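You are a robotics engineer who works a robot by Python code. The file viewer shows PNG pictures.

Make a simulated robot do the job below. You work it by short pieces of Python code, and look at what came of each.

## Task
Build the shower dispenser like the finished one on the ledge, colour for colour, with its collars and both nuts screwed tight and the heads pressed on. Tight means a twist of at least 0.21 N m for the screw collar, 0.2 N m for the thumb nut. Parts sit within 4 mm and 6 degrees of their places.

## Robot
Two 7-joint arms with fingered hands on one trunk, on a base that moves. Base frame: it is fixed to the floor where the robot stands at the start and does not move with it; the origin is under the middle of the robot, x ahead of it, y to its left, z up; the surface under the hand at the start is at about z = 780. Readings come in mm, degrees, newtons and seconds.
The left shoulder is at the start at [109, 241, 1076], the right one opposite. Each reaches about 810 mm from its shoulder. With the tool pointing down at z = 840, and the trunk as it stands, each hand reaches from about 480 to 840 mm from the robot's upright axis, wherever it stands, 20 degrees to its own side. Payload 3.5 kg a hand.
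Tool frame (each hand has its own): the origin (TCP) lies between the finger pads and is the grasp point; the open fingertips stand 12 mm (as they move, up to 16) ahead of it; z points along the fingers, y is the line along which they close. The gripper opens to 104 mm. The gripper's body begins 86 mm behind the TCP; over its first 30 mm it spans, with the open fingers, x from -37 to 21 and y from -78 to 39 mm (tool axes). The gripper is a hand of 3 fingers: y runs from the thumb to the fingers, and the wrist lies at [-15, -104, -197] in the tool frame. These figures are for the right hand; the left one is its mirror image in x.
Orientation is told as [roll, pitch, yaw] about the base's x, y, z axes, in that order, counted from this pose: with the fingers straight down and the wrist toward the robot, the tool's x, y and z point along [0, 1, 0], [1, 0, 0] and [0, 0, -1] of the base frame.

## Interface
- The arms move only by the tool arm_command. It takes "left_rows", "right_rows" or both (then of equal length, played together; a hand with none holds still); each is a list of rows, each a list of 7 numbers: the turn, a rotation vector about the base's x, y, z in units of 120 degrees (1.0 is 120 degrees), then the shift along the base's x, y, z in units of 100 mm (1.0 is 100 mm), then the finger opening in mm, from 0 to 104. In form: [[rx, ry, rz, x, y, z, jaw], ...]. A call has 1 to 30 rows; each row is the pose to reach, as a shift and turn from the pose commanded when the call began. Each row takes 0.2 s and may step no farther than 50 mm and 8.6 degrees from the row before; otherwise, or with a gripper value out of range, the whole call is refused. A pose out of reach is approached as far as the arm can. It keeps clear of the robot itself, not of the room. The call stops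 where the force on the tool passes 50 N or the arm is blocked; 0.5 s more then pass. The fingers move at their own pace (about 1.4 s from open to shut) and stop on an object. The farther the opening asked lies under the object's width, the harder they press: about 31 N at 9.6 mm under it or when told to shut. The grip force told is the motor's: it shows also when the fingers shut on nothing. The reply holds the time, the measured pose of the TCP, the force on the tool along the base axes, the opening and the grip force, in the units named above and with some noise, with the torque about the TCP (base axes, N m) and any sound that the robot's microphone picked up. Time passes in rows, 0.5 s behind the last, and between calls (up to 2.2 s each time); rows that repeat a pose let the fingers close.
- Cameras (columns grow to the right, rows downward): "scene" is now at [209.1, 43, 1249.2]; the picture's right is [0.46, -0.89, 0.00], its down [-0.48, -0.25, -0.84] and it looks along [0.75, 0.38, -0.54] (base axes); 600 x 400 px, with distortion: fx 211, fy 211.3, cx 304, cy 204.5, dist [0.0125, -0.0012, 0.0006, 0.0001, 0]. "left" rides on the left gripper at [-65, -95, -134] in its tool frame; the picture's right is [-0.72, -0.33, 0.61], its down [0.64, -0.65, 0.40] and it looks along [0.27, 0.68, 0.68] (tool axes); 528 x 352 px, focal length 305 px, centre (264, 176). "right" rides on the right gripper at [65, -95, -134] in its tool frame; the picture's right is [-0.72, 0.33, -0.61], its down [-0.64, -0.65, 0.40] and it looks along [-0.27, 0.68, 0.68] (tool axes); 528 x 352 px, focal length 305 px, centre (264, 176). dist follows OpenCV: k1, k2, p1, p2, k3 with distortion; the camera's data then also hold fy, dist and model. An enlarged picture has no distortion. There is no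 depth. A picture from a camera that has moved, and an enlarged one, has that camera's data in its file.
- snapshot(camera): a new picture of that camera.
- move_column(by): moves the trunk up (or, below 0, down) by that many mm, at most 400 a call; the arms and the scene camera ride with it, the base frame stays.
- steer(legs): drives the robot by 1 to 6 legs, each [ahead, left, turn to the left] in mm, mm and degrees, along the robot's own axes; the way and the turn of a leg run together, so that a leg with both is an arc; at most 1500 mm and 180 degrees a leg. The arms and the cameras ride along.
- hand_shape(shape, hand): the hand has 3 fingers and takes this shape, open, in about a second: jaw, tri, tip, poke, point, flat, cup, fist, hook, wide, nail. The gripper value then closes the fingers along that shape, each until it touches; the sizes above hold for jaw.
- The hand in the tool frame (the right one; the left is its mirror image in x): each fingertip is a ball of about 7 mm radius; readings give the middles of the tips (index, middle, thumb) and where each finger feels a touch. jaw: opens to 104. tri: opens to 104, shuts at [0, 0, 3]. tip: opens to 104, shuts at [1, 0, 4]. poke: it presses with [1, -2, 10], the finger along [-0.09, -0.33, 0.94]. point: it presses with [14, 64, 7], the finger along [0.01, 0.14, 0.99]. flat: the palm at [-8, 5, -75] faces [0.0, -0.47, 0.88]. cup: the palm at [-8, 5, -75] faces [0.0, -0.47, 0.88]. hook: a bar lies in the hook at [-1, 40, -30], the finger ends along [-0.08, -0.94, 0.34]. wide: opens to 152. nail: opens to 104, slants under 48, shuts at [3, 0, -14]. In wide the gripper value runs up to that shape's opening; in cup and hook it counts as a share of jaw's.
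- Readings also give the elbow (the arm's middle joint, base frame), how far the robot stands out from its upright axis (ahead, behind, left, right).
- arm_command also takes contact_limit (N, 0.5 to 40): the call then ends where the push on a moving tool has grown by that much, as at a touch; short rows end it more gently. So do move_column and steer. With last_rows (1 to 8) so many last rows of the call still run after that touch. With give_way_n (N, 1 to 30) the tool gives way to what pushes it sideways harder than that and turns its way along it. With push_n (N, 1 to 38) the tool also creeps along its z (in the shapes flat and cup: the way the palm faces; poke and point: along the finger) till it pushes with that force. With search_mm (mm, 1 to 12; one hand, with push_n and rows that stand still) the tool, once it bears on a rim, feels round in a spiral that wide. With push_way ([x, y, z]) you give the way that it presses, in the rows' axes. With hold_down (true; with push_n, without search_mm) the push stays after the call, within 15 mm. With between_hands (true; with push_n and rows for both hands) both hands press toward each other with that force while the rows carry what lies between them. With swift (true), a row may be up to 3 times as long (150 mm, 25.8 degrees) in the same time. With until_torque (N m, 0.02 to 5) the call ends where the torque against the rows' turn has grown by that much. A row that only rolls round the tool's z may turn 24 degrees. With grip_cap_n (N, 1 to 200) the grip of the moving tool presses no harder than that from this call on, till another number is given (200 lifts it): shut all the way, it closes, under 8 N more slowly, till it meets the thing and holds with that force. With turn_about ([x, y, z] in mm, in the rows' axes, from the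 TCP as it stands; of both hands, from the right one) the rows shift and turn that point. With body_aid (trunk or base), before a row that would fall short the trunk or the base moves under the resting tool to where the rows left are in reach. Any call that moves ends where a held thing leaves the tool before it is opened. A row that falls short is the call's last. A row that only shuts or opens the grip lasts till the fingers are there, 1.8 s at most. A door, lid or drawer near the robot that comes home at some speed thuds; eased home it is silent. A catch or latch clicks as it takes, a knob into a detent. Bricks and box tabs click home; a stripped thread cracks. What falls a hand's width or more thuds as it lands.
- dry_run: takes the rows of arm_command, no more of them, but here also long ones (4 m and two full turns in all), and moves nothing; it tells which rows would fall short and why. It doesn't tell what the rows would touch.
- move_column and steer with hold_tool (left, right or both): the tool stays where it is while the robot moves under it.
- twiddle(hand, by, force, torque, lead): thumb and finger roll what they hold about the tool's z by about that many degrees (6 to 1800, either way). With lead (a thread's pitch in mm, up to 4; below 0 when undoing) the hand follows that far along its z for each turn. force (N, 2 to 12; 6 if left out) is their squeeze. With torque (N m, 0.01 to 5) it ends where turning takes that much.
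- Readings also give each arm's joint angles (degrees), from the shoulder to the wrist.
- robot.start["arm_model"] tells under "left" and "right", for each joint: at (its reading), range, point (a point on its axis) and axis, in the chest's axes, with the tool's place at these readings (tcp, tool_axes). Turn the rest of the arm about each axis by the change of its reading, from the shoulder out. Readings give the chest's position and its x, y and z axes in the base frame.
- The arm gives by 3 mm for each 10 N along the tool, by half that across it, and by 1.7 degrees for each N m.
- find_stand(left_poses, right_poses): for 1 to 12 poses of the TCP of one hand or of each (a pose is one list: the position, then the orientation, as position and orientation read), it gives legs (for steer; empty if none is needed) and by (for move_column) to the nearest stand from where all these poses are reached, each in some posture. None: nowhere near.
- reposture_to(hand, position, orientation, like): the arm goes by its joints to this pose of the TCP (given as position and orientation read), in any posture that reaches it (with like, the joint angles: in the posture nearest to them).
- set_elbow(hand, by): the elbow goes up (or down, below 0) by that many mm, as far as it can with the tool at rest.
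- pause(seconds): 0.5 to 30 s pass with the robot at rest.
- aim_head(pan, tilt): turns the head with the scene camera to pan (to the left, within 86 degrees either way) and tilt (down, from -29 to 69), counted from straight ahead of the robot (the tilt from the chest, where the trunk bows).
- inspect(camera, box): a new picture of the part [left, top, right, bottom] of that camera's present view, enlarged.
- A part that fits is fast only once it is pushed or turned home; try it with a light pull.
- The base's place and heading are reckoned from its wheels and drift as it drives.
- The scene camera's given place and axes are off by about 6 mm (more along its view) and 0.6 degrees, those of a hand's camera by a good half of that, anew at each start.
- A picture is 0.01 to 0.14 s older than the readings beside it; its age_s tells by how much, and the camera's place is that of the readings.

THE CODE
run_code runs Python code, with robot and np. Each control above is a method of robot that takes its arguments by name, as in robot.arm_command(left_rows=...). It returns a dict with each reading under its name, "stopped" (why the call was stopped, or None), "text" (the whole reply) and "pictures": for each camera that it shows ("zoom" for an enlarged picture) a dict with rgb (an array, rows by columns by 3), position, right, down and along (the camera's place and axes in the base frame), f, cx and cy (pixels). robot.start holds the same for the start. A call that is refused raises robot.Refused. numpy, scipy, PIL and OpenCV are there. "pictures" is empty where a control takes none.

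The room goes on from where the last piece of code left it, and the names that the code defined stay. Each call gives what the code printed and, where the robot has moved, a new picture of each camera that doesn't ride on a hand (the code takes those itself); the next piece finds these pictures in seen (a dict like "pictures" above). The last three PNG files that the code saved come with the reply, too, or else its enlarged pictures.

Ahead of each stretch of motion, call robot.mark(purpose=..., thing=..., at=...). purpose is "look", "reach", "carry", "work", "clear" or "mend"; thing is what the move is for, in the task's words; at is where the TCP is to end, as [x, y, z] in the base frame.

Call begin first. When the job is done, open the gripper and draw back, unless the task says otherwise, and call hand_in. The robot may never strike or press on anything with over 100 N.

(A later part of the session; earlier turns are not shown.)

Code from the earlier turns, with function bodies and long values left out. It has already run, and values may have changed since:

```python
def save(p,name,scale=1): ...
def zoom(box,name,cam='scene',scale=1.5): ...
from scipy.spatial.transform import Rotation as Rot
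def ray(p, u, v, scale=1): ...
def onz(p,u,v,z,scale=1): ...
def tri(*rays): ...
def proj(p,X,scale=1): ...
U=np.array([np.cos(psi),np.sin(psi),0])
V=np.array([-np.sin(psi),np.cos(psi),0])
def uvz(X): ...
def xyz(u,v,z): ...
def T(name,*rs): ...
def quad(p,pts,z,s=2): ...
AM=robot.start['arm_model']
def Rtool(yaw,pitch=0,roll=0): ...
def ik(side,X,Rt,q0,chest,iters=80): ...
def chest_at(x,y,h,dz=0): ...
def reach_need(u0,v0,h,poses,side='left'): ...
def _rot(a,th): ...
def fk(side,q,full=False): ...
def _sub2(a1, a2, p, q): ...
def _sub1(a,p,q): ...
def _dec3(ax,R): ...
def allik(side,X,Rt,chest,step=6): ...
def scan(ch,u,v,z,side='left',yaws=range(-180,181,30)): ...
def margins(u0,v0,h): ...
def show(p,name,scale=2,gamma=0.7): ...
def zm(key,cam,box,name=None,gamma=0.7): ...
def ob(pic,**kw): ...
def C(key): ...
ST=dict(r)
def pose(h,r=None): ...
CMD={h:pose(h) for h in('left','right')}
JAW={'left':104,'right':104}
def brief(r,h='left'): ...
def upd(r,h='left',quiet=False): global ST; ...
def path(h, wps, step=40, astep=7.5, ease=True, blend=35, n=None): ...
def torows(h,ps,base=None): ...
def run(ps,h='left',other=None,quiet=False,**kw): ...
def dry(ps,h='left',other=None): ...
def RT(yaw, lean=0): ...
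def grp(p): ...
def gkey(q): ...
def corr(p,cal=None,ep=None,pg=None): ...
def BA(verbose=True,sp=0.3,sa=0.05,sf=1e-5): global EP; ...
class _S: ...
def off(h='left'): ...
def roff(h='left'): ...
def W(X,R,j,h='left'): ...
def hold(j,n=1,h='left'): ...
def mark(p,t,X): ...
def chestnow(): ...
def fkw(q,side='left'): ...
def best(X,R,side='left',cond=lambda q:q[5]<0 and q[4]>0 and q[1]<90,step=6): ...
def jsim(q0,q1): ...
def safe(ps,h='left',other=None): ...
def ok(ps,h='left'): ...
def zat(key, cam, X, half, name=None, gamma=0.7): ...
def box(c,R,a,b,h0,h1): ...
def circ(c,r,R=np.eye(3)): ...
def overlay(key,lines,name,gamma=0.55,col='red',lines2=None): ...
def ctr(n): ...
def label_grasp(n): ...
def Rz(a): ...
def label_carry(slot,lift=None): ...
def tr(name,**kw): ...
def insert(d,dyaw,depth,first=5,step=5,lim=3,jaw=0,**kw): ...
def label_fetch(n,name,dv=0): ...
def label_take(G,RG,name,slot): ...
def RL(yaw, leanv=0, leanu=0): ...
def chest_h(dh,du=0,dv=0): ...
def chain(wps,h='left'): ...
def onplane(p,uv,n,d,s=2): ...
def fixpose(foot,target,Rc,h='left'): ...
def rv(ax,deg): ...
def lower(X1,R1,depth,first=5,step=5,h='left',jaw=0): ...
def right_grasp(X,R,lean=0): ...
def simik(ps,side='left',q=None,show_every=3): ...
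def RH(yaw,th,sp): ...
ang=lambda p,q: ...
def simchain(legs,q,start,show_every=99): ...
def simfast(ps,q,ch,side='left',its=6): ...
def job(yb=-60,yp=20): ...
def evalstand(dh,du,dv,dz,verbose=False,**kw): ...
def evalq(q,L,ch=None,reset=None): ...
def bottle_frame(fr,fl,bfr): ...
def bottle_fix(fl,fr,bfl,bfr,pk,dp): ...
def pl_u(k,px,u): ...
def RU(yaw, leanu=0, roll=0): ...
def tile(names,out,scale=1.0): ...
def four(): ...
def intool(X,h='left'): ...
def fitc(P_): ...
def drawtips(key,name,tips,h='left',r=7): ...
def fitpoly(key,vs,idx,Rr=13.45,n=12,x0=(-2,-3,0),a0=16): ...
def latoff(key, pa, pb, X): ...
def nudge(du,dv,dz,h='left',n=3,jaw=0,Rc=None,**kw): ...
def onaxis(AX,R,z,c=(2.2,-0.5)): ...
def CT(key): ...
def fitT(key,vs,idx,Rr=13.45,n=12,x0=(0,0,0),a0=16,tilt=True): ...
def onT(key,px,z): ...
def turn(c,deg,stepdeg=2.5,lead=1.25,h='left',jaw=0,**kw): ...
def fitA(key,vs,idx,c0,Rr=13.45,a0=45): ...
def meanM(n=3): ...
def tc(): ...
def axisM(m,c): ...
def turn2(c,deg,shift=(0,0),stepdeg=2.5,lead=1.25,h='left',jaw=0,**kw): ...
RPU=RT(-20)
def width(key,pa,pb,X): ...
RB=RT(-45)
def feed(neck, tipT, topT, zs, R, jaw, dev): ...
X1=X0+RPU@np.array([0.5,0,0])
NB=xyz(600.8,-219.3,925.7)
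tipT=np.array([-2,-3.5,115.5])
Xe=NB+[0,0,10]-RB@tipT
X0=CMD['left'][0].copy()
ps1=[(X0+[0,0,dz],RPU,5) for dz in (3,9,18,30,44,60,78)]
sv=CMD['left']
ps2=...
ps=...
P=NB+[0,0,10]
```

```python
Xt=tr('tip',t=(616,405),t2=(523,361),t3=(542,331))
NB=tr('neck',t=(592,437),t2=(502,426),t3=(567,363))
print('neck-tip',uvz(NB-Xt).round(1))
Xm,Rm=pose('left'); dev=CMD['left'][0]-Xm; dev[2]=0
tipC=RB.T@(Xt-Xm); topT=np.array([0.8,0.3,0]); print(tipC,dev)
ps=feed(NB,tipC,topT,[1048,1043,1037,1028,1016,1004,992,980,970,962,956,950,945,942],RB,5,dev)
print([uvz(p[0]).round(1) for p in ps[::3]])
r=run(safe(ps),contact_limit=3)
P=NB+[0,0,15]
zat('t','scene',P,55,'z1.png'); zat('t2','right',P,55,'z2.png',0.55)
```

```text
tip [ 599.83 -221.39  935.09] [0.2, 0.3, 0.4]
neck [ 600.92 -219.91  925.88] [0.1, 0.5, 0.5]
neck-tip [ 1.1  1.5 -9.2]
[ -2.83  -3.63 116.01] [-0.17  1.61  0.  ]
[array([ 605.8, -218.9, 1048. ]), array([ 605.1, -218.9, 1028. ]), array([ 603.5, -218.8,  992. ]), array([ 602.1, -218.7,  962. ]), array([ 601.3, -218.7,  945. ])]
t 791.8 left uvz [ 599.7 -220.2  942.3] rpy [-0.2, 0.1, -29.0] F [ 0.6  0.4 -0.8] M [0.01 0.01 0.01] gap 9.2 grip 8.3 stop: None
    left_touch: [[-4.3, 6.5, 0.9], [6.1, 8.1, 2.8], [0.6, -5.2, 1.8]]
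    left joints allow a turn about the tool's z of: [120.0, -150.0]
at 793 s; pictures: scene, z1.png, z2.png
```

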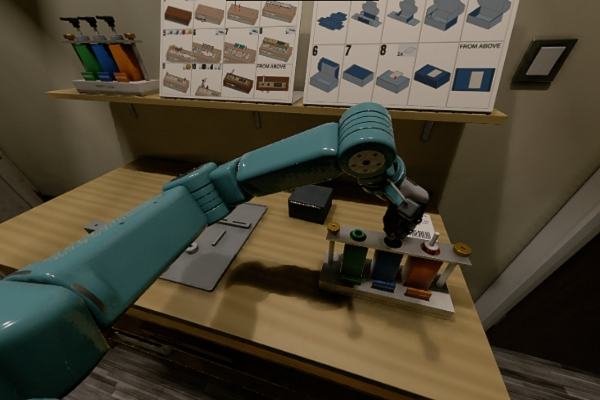

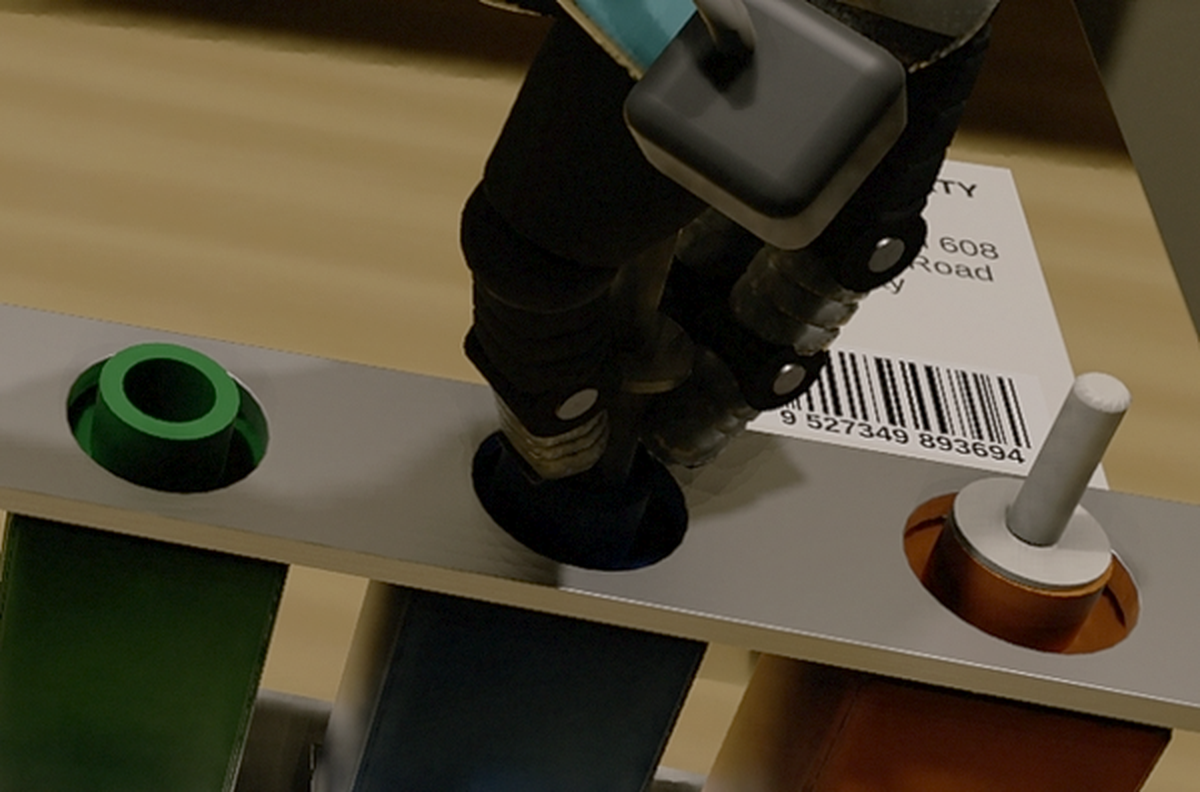

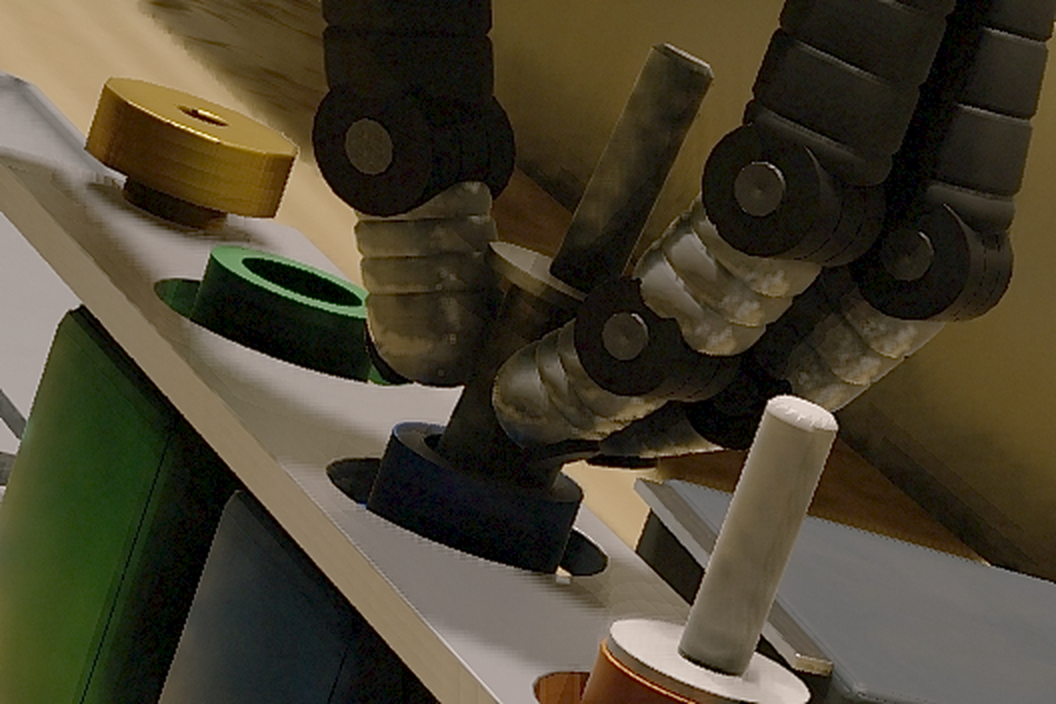

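```python
X0=CMD['left'][0].copy()
mark('clear','pump',X0+[0,0,55])
ps=[(X0,RB,16),(X0,RB,26),(X0,RB,34),(X0,RB,34),(X0+[0,0,6],RB,34),(X0+[0,0,20],RB,34),(X0+[0,0,40],RB,34),(X0+[0,0,55],RB,34)]
r=run(safe(ps))
P=NB+[0,0,15]
zat('t','scene',P,55,'z1.png'); zat('t2','right',P,55,'z2.png',0.55)
zat('f','scene',xyz(590,440,795),110,'z3.png')
```

```text
t 795.9 left uvz [ 600.3 -219.7  997.3] rpy [-0.2, 0.1, -29.0] F [0.3 0.9 0. ] M [ 0.01 -0.03 -0.01] gap 33.5 grip 0.0 stop: None
    left joints allow a turn about the tool's z of: [110.0, -140.0]
at 798 s; pictures: scene, z1.png, z2.png, z3.png
```

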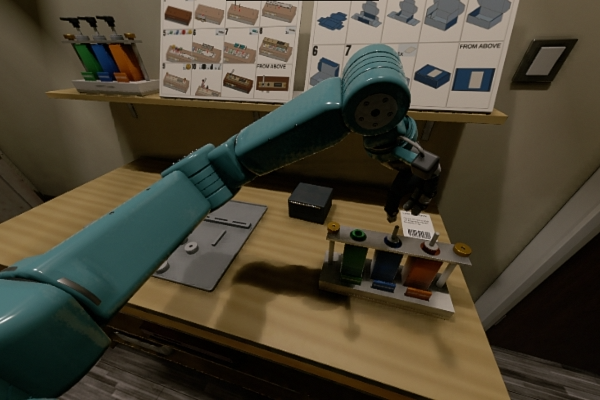

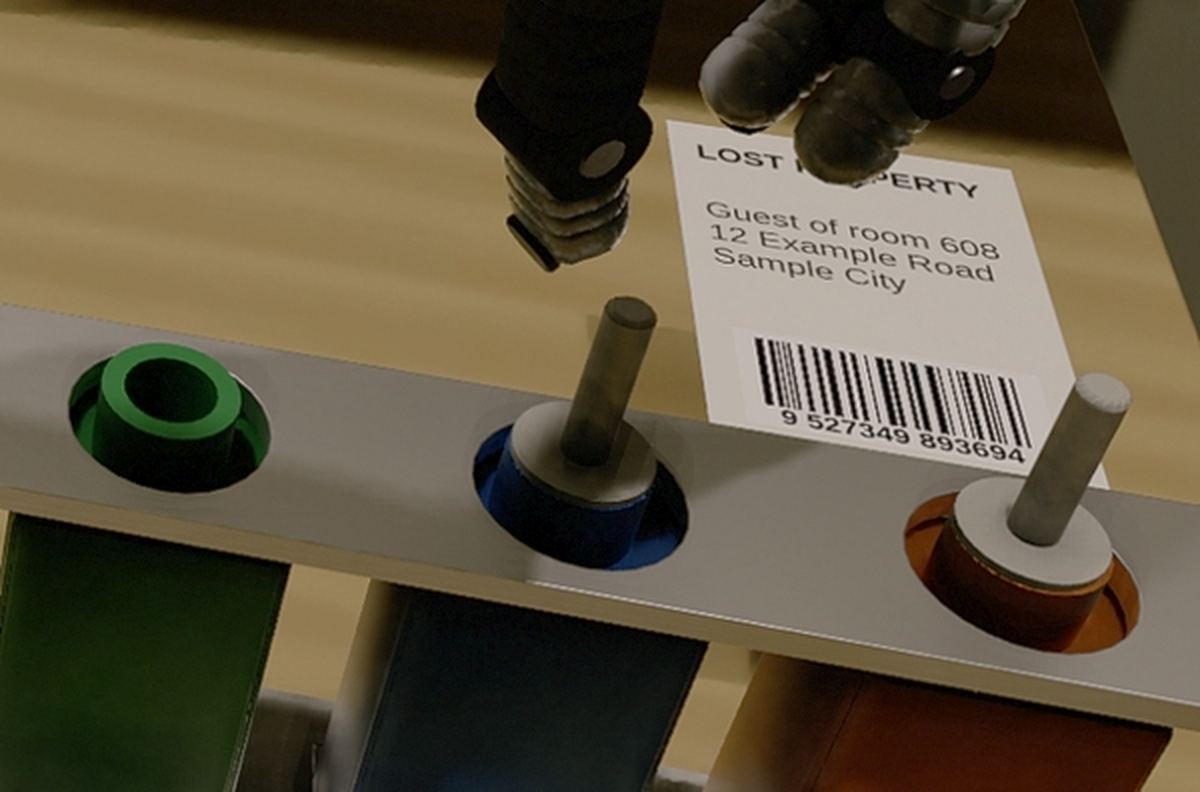

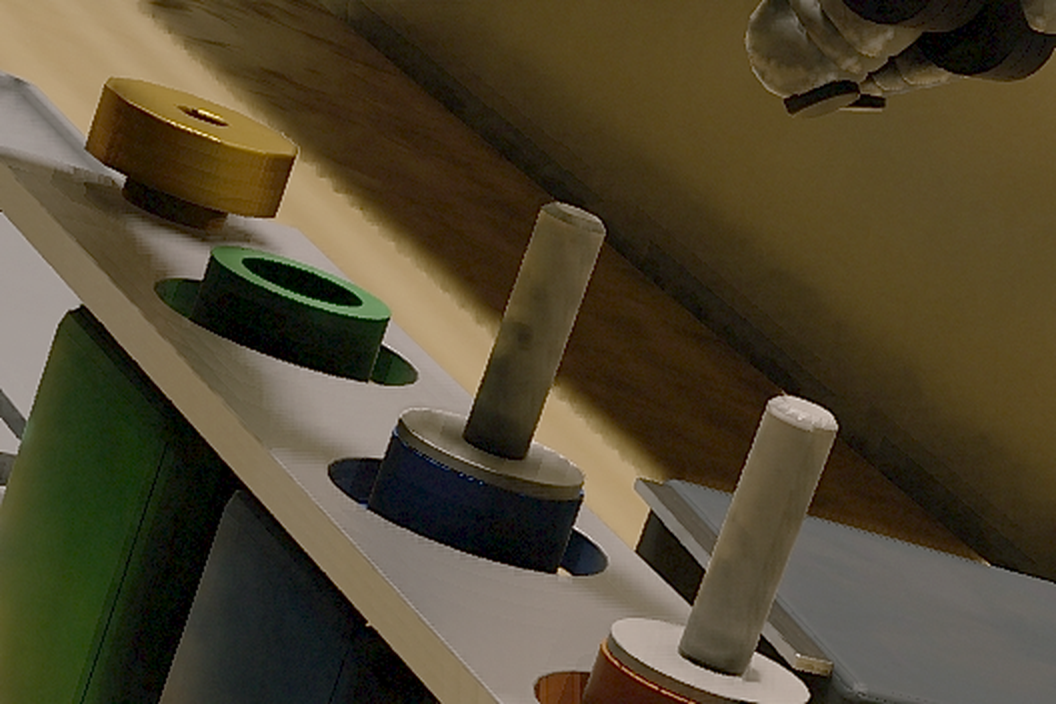

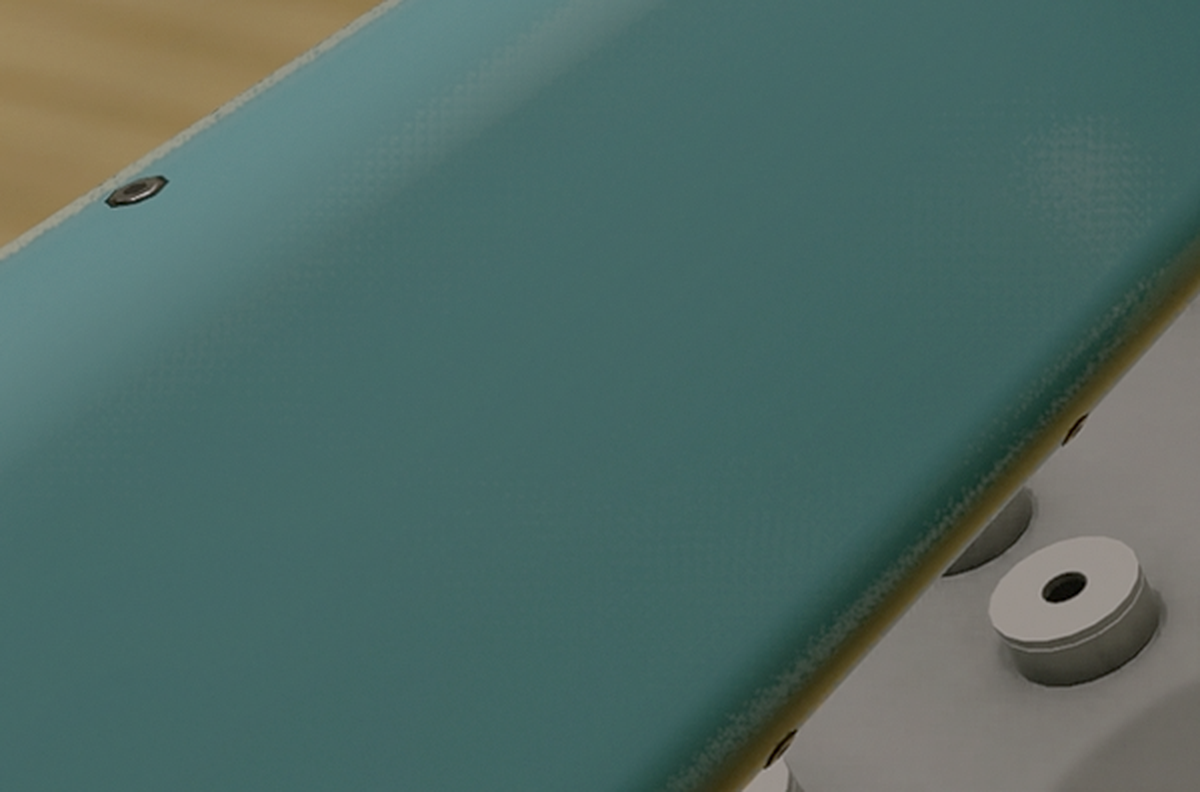

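```python
print(np.array(AM['left']['range']))
def RH(az,up=+1):
    z=np.cos(np.radians(az))*U+np.sin(np.radians(az))*V; x=np.array([0,0,up*1.]); return np.c_[x,np.cross(z,x),z]
NG=xyz(598.5,-152.5,926)
PK=xyz(602.5,485,788)
import io,contextlib
def quietik(ps,q=None):
    b=io.StringIO()
    with contextlib.redirect_stdout(b): q=simik(ps,q=q,show_every=1)
    L=b.getvalue().strip().split('\n'); return q,L,max(float(l.split()[-1]) for l in L)
def lin(a,b,n=12):
    rv=Rot.from_matrix(b[1]@a[1].T).as_rotvec()
    return [(a[0]+(b[0]-a[0])*s,Rot.from_rotvec(rv*s).as_matrix()@a[1],0) for s in np.linspace(0,1,n+1)[1:]]
q0,L,e=quietik(lin(CMD['left'],(PK+[0,0,150],RT(-20)),20)+lin((PK+[0,0,150],RT(-20)),(PK,RT(-20)),4)); print(L[-1],e)
for az in (60,30,0,-30,-60,-90):
    a=(PK+[0,0,150],RT(-20)); b=(NG+[0,0,150],RH(az)); c=(NG+[0,0,25],RH(az))
    q,L,e=quietik(lin((PK,RT(-20)),a,4)+lin(a,b,25)+lin(b,c,5),q0); print(az,e,L[28],'\n   ',L[-1])
    chain([(PK+[0,0,150],RT(-20)),(PK,RT(-20)),a,b,c])
```

```text
[[ -66.  170.]
 [ -23.  147.]
 [-147.  147.]
 [   2.  144.]
 [-164.  164.]
 [-115.  115.]
 [-172.  172.]]
23 [ 73.  94. -86.  50. 147. -52. -71.] elbow [ 299.  370. 1069.] wrist [510. 535. 985.] err 0 0.0
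60 0.0 28 [ 145.   -8. -122.  105.   62. -115.   44.] elbow [ 427.  -43. 1252.] wrist [ 409. -271. 1091.] err 0 
    33 [ 130.  -17. -134.  101.   61. -115.   59.] elbow [ 446.  -89. 1176.] wrist [ 409. -271.  966.] err 0
every row is in reach
30 30.0 28 [ 129.   17. -106.  132.   23. -115.   24.] elbow [ 497.   73. 1186.] wrist [ 375. -161. 1091.] err 0 
    33 [ 128.    1. -133.  128.   24. -115.   54.] elbow [ 489.   -8. 1172.] wrist [ 375. -161.  966.] err 0
left hand would fall short: row 4, 5 (row 4: joint 4 at its end (1 is at the shoulder); short by 334.0 mm and 50.0 degrees; another posture of the arm reaches the last pose; with body_aid the robot looks for a place from which the rows are in reach)
0 44.0 28 [ 78.  39. -57. 144.   6. -78. -26.] elbow [481. 188. 974.] wrist [ 408.  -55. 1094.] err 10 
    33 [ 55.  44. -66. 141. -24. -63. -18.] elbow [421. 224. 902.] wrist [401. -48. 966.] err 0
left hand would fall short: row 4, 5 (row 4: joint 4 at its end (1 is at the shoulder); short by 308.0 mm and 52.0 degrees; another posture of the arm reaches the last pose; with body_aid the robot looks for a place from which the rows are in reach)
-30 2.0 28 [109.  69. -90. 137.   9. -15.  -5.] elbow [ 414.  308. 1082.] wrist [ 480.   37. 1091.] err 0 
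    33 [ 64.  65. -69. 132. -28. -11.   6.] elbow [398. 304. 983.] wrist [480.  37. 966.] err 0
every row is in reach
-60 28.0 28 [  75.   60.  -48.  111.  149.  -42. -151.] elbow [ 430.  283. 1004.] wrist [ 590.   71. 1091.] err 0 
    33 [  56.   57.  -48.  108.  150.  -43. -171.] elbow [406. 280. 949.] wrist [590.  71. 966.] err 0
every row is in reach
-90 111.0 28 [  83.   41.  -48.   78.  155.  -87. -159.] elbow [ 486.  196. 1000.] wrist [ 703.   45. 1091.] err 0 
    33 [  69.   38.  -48.   73.  148.  -90. -172.] elbow [466. 191. 942.] wrist [703.  45. 966.] err 0
every row is in reach
at 801 s; pictures: scene
```

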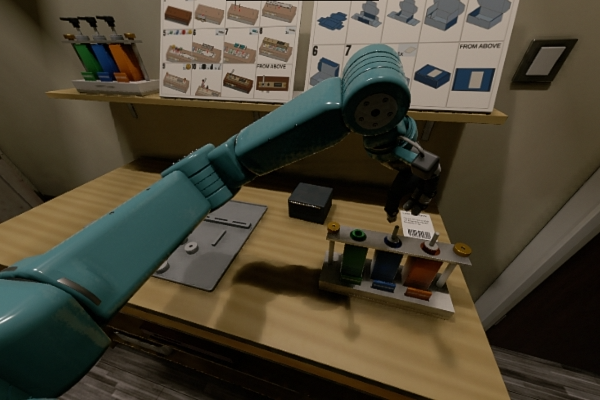

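```python
for az in (-25,-35,-42):
    a=(PK+[0,0,150],RT(-20)); m=(xyz(600,150,1080),RH(az+10)); b=(NG+[0,0,150],RH(az)); c=(NG+[0,0,28],RH(az))
    for nm,pp in (('direct',lin(a,b,24)),('via',lin(a,m,16)+lin(m,b,8))):
        q,L,e=quietik(lin((PK,RT(-20)),a,4)+pp+lin(b,c,6),q0); print(az,nm,e)
        for l in L[3::4]+[L[-1]]: print('    ',l)
    print('rot',np.degrees(Rot.from_matrix(b[1]@a[1].T).magnitude()))
```

```text
-25 direct 13.0
     3 [ 80.  97. -56.  52. 115. -75. -51.] elbow [ 285.  373. 1092.] wrist [ 509.  535. 1135.] err 0
     7 [ 86. 115. -69.  93. 123. -50. -51.] elbow [ 196.  378. 1115.] wrist [ 470.  432. 1134.] err 0
     11 [ 90. 121. -72. 118. 118. -32. -52.] elbow [ 163.  374. 1114.] wrist [ 440.  340. 1124.] err 0
     15 [ 85. 120. -69. 135. 101. -15. -45.] elbow [ 170.  374. 1124.] wrist [ 424.  256. 1111.] err 0
     19 [ 95. 107. -75. 143.  55. -15. -16.] elbow [ 231.  381. 1091.] wrist [ 429.  184. 1099.] err 6
     23 [ 97.  88. -76. 143.  27. -18.  -6.] elbow [ 328.  360. 1074.] wrist [ 452.  110. 1093.] err 12
     27 [ 98.  67. -78. 140.  15. -26. -14.] elbow [ 422.  301. 1061.] wrist [ 464.   26. 1091.] err 0
     31 [ 75.  66. -73. 138. -10. -23.  -6.] elbow [ 412.  300. 1006.] wrist [ 464.   26. 1010.] err 0
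     33 [ 64.  64. -69. 135. -22. -21.  -2.] elbow [402. 298. 977.] wrist [464.  26. 969.] err 0
-25 via 0.0
     3 [ 80.  97. -56.  52. 115. -75. -51.] elbow [ 285.  373. 1092.] wrist [ 509.  535. 1135.] err 0
     7 [ 90. 116. -72.  92. 127. -49. -63.] elbow [ 186.  378. 1108.] wrist [ 455.  451. 1135.] err 0
     11 [106. 124. -82. 112. 130. -37. -85.] elbow [ 144.  373. 1073.] wrist [ 419.  388. 1119.] err 0
     15 [ 125.  125.  -93.  123.  134.  -35. -112.] elbow [ 147.  369. 1020.] wrist [ 413.  342. 1101.] err 0
     19 [ 142.  121. -107.  126.  140.  -38. -139.] elbow [188. 368. 985.] wrist [ 437.  302. 1095.] err 0
     23 [ 114.  100.  -94.  141.  109.   -5. -105.] elbow [ 270.  377. 1066.] wrist [ 450.  165. 1093.] err 0
     27 [113.  67. -94. 140.   4. -25.   1.] elbow [ 420.  302. 1091.] wrist [ 464.   26. 1091.] err 0
     31 [ 90.  67. -89. 138. -22. -25.  10.] elbow [ 419.  301. 1036.] wrist [ 464.   26. 1010.] err 0
     33 [ 80.  65. -87. 135. -35. -24.  15.] elbow [ 415.  298. 1009.] wrist [464.  26. 969.] err 0
rot 122.9275338165448
-35 direct 1.0
     3 [ 80.  97. -56.  52. 115. -75. -51.] elbow [ 285.  373. 1092.] wrist [ 509.  535. 1135.] err 0
     7 [ 87. 114. -70.  92. 126. -50. -54.] elbow [ 197.  379. 1112.] wrist [ 470.  439. 1131.] err 0
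     11 [ 94. 120. -76. 115. 125. -35. -61.] elbow [ 164.  376. 1102.] wrist [ 442.  353. 1119.] err 0
     15 [ 99. 118. -79. 131. 120. -21. -69.] elbow [ 171.  378. 1089.] wrist [ 431.  275. 1104.] err 0
     19 [ 91. 109. -74. 140. 104.  -6. -66.] elbow [ 223.  381. 1096.] wrist [ 437.  201. 1091.] err 0
     23 [107.  91. -89. 141.  39.  -7. -20.] elbow [ 315.  365. 1074.] wrist [ 461.  126. 1086.] err 0
     27 [108.  70. -89. 133.  23.  -6. -20.] elbow [ 410.  312. 1080.] wrist [ 497.   46. 1091.] err 0
     31 [ 73.  68. -69. 132.   6.  -4. -20.] elbow [ 402.  310. 1010.] wrist [ 497.   46. 1010.] err 0
     33 [ 60.  65. -61. 129.   1.  -2. -23.] elbow [393. 306. 977.] wrist [497.  46. 969.] err 0
-35 via 0.0
     3 [ 80.  97. -56.  52. 115. -75. -51.] elbow [ 285.  373. 1092.] wrist [ 509.  535. 1135.] err 0
     7 [ 92. 116. -74.  89. 131. -51. -68.] elbow [ 188.  379. 1103.] wrist [ 454.  460. 1131.] err 0
     11 [110. 122. -85. 107. 138. -43. -94.] elbow [ 151.  375. 1062.] wrist [ 425.  408. 1113.] err 0
     15 [ 129.  123.  -97.  115.  145.  -45. -122.] elbow [ 162.  371. 1012.] wrist [ 429.  367. 1096.] err 0
     19 [ 145.  117. -110.  117.  152.  -50. -150.] elbow [209. 371. 993.] wrist [ 465.  328. 1095.] err 0
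     23 [ 145.  100. -121.  133.  152.  -21. -149.] elbow [ 278.  374. 1042.] wrist [ 481.  188. 1093.] err 0
     27 [ 119.   70. -102.  133.  164.    6. -159.] elbow [ 408.  312. 1099.] wrist [ 497.   46. 1091.] err 0
     31 [  82.   69.  -79.  132.  145.    5. -158.] elbow [ 406.  310. 1026.] wrist [ 497.   46. 1010.] err 0
     33 [  63.   66.  -65.  129.  137.    2. -158.] elbow [395. 307. 984.] wrist [497.  46. 969.] err 0
rot 129.0065716046778
-42 direct 0.0
     3 [ 80.  97. -56.  52. 115. -75. -51.] elbow [ 285.  373. 1092.] wrist [ 509.  535. 1135.] err 0
     7 [ 88. 114. -71.  91. 128. -51. -56.] elbow [ 198.  379. 1110.] wrist [ 470.  444. 1129.] err 0
     11 [ 97. 120. -78. 113. 130. -37. -67.] elbow [ 166.  377. 1095.] wrist [ 444.  363. 1116.] err 0
     15 [106. 118. -85. 128. 130. -25. -79.] elbow [ 174.  379. 1072.] wrist [ 437.  288. 1099.] err 0
     19 [114. 108. -94. 136. 129. -15. -95.] elbow [ 226.  381. 1059.] wrist [ 450.  216. 1087.] err 0
     23 [ 130.   91. -112.  136.  149.   -6. -130.] elbow [ 314.  366. 1071.] wrist [ 479.  140. 1083.] err 0
     27 [ 106.   70.  -87.  128.  161.   -8. -158.] elbow [ 409.  313. 1076.] wrist [ 522.   57. 1091.] err 0
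     31 [  73.   68.  -67.  127.  159.   -9. -172.] elbow [ 402.  310. 1010.] wrist [ 522.   57. 1010.] err 0
     33 [  57.   65.  -56.  124.  151.  -11. -172.] elbow [391. 305. 972.] wrist [522.  57. 969.] err 0
-42 via 6.0
     3 [ 80.  97. -56.  52. 115. -75. -51.] elbow [ 285.  373. 1092.] wrist [ 509.  535. 1135.] err 0
     7 [ 93. 115. -74.  87. 133. -52. -71.] elbow [ 190.  379. 1100.] wrist [ 454.  467. 1128.] err 0
     11 [112. 121. -86. 103. 143. -47. -99.] elbow [ 158.  376. 1057.] wrist [ 429.  421. 1108.] err 0
     15 [ 130.  120.  -98.  110.  151.  -51. -128.] elbow [ 174.  373. 1013.] wrist [ 442.  384. 1092.] err 0
     19 [ 144.  113. -111.  110.  159.  -58. -157.] elbow [ 225.  374. 1005.] wrist [ 488.  343. 1095.] err 0
     23 [ 147.   98. -125.  126.  164.  -31. -161.] elbow [ 288.  372. 1047.] wrist [ 505.  201. 1093.] err 0
     27 [  99.   70.  -80.  128.  145.   -9. -143.] elbow [ 409.  312. 1065.] wrist [ 522.   57. 1091.] err 0
     31 [  69.   67.  -63.  127.  148.  -10. -162.] elbow [ 400.  309. 1002.] wrist [ 522.   57. 1010.] err 0
     33 [  56.   64.  -55.  124.  149.  -12. -170.] elbow [391. 304. 970.] wrist [522.  57. 969.] err 0
rot 133.41701870279388
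at 801 s; pictures: none, as the robot has not moved
```

```python
Se=xyz(609.2,505.2,800.5); Sf=xyz(599.3,475.5,796.9); St=xyz(557.4,360.4,786)
def Rpump(a,lean=4):
    a=a/np.linalg.norm(a); z=np.array([0,0,-1.]); z-=a*(z@a); z/=np.linalg.norm(z); y=np.cross(z,a)
    z2=z*np.cos(np.radians(lean))-y*np.sin(np.radians(lean)); return np.c_[a,np.cross(z2,a),z2]
aP=(Se-St)/np.linalg.norm(Se-St); RP=Rpump(aP); print(np.array([uvz(RP[:,i]) for i in range(3)]).round(2))
G=Sf+aP*15; XP=G-RP@np.array([-3,0,-10.5]); print(uvz(XP))
Xa=XP+[0,0,42]
chain([(xyz(600,200,990),RT(-30)),(Xa+[0,0,70],RP),(Xa,RP),(XP,RP)])
mark('mend','fallen pump',XP)
upd(robot.hand_shape(shape='nail',hand='left')); JAW['left']=104
ps=path('left',[(xyz(600,-60,1005),RT(-42),70),(xyz(606,400,960),RT(-22),24),(Xa+[0,0,50],RP,22),(Xa,RP,22)],step=45,blend=35)
print(len(ps)); r=run(safe(ps)); print(ST['left_fingertips'])
zat('t','scene',G+[0,0,15],60,'z1.png'); zat('t2','right',G+[0,0,15],55,'z2.png',0.6); zat('t3','left',G+[0,0,10],55,'z3.png')
```

```text
[[ 0.34  0.94  0.09]
 [ 0.94 -0.33 -0.07]
 [-0.03  0.11 -0.99]]
[604.98 493.55 788.16]
every row is in reach
t 804.0 left uvz [ 600.3 -219.7  997.3] rpy [-0.2, 0.1, -29.0] F [0.1 1.3 1. ] M [0.01 0.03 0.01] gap 96.2 grip 0.1 stop: None
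20
t 808.6 left uvz [604.1 493.2 830.1] rpy [5.1, 4.1, -3.4] F [-0.1 -0.3  0.3] M [ 0.01 -0.    0.02] gap 22.8 grip 0.0 stop: None
    left joints allow a turn about the tool's z of: [20.0, -30.0]
[[-3.8, 18.1, -13.9], [10.0, -2.8, -46.4], [-2.2, -18.9, -15.5]]
at 810 s; pictures: scene, z1.png, z2.png, z3.png
```

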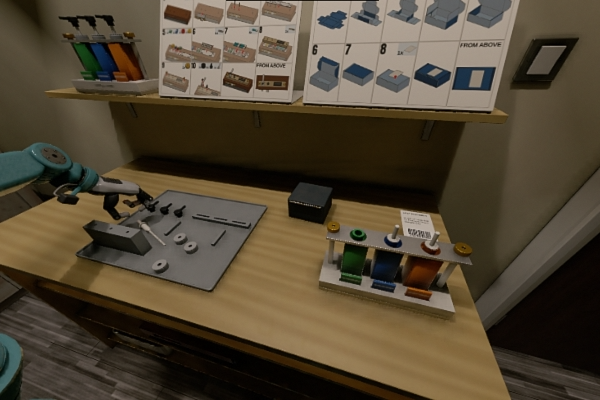

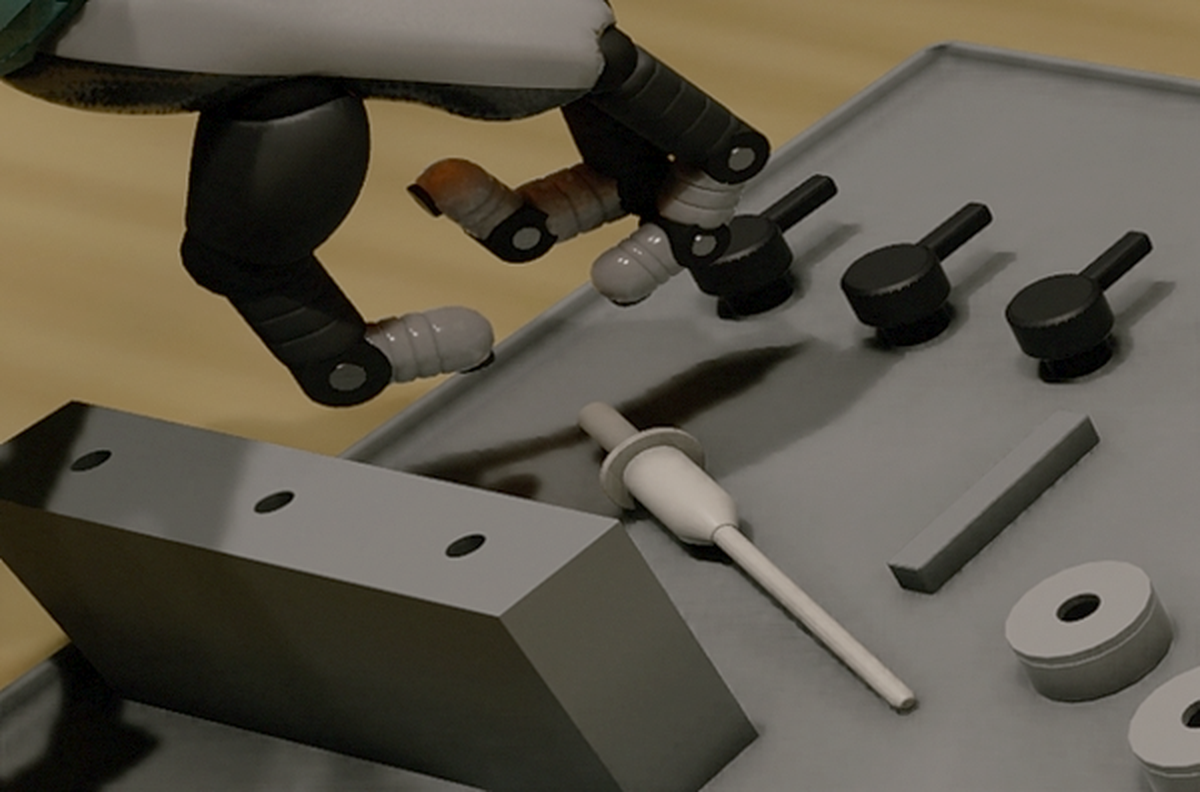

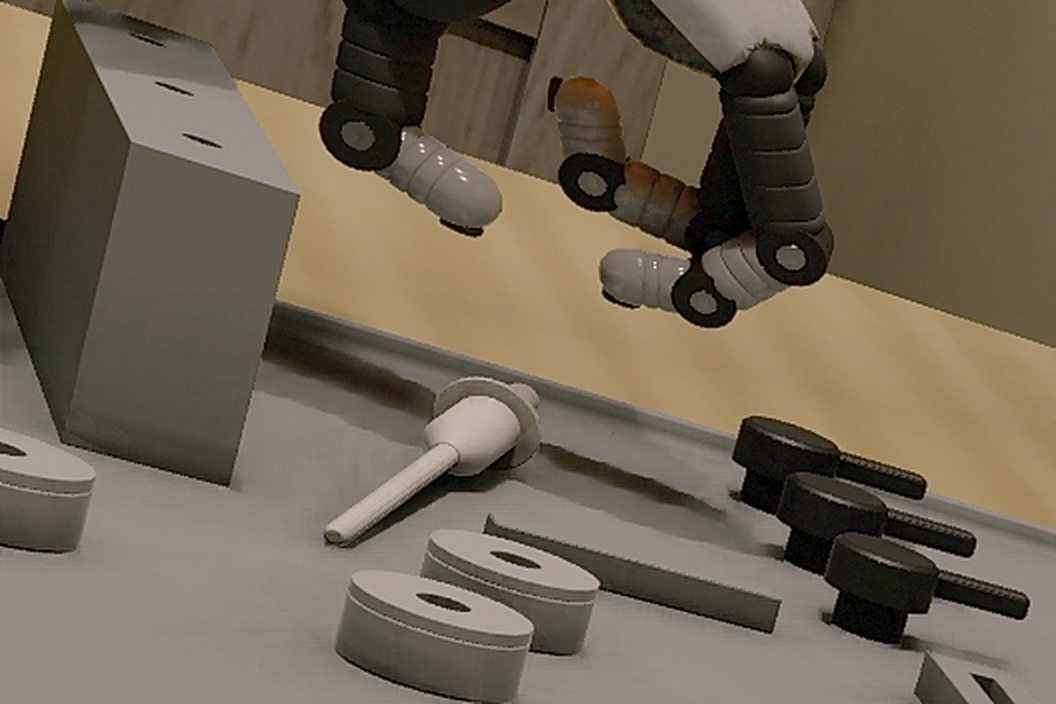

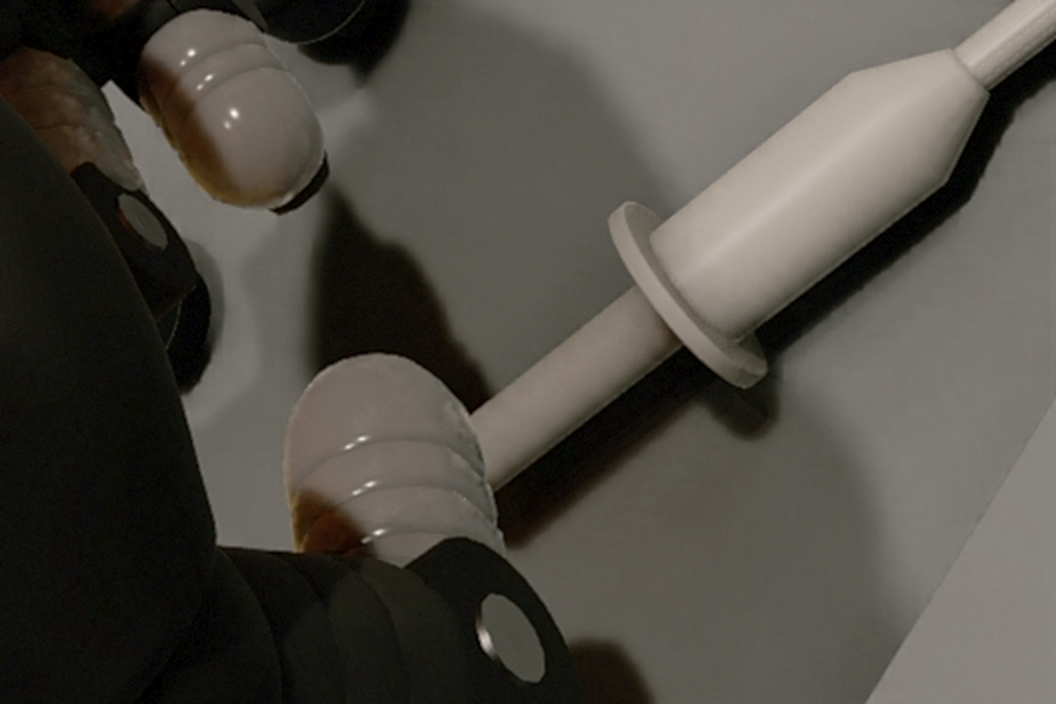

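```python
Xf=tr('flange',t=(652,468),t2=(486,423),t3=(688,295))
Xc=tr('cone end',t=(726,536),t2=(445,457),t3=(972,70))
Xtip=tr('tip',t=(906,703),t2=(335,536))
Xse=tr('stem end',t=(596,415),t2=(524,398))
X,R=pose('left')
for q in (Xse,Xf,Xc,Xtip): print((R.T@(q-X)).round(1))
tips=np.array(ST['left_fingertips'])
for k,px in (('t',(460,337)),('t',(620,275)),('t2',(473,201)),('t2',(627,271))):
    o,d=ray(C(k),*px,2); out=[]
    for tp in (tips[2],tips[0]):
        W=X+R@tp; e=(o+d*((W-o)@d)/(d@d))-W; out.append((R.T@e).round(1))
    print(k,out)
p=zat('n','right',X+R@np.array([0,0,-14.]),20,'z1.png',0.6); print(p['f'])
zat('n2','scene',X+R@np.array([0,0,-14.]),20,'z2.png',0.6)
```

```text
flange [598.45 476.39 795.81] [0.8, 1.4, 0.7]
cone end [586.01 441.31 792.4 ] [0.6, 1.3, 0.8]
tip [555.29 358.35 787.27] [0.6, 0.6]
stem end [608.82 503.64 798.83] [0.5, 0.5]
[ 8.6  3.2 32. ]
[-20.7   2.8  32.5]
[-58.    3.1  32.5]
[-146.6    2.6   29.8]
t [array([-1.3,  2.2,  1.3]), array([  4.3, -34.2,   2.3])]
t [array([-6.9, 35.9, -1.6]), array([-0.2,  0.1,  0.2])]
t2 [array([-0.2,  0.8,  1.3]), array([ -5.4, -35.1,  -2.2])]
t2 [array([ 4. , 34.3,  3.1]), array([-0.2, -1.8, -0.2])]
1828.9
at 813 s; pictures: z1.png, z2.png
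```

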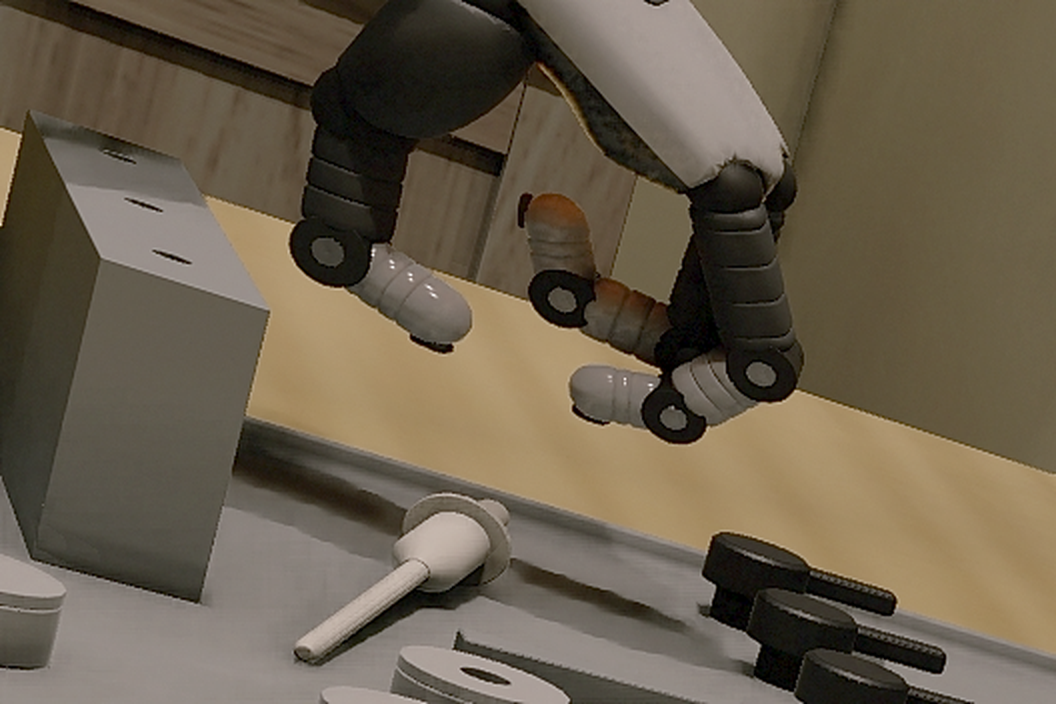

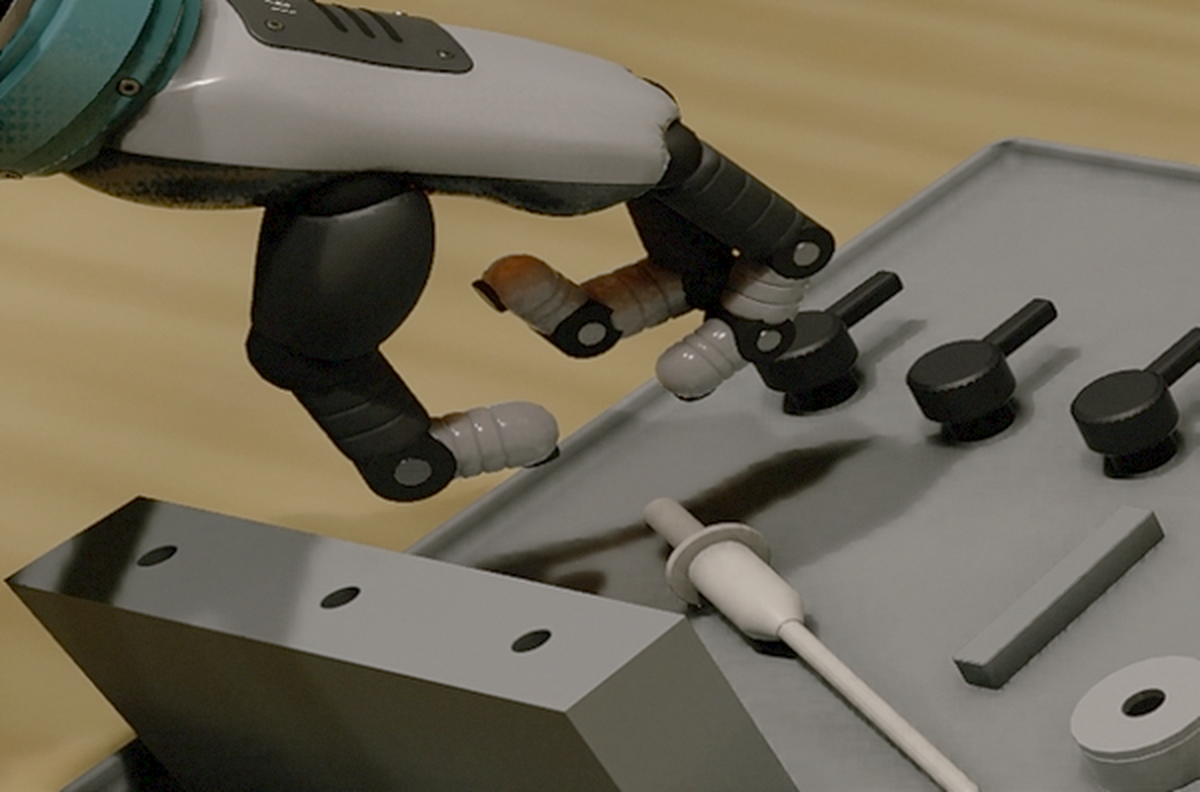

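```python
print(onT('t3',(688,295),32.5).round(1),onT('t3',(972,70),32.5).round(1))
X0,R0=CMD['left']
d=R0@np.array([-3,2.3,41.8]); print(uvz(X0+d))
ps=[(X0+d*s,R0,j) for s,j in((0.15,22),(0.4,22),(0.65,22),(0.85,22),(1,22))]
r=run(safe(ps),contact_limit=3); print(ST['left_fingertips'])
zat('t','scene',G,40,'z1.png'); zat('t2','right',G,40,'z2.png',0.6); zat('t3','left',G,35,'z3.png')
```

```text
[-20.6   0.   32.5] [-57.6   0.6  32.5]
[604.71 494.64 788.21]
t 817.0 left uvz [603.8 493.6 788. ] rpy [5.2, 4.3, -3.5] F [ 0.2  0.3 -0.1] M [ 0.    0.01 -0.04] gap 22.8 grip 0.1 stop: None
    left joints allow a turn about the tool's z of: [20.0, -20.0]
[[-3.8, 18.1, -13.9], [9.2, -3.2, -47.3], [-2.2, -18.9, -15.5]]
at 818 s; pictures: scene, z1.png, z2.png, z3.png
```

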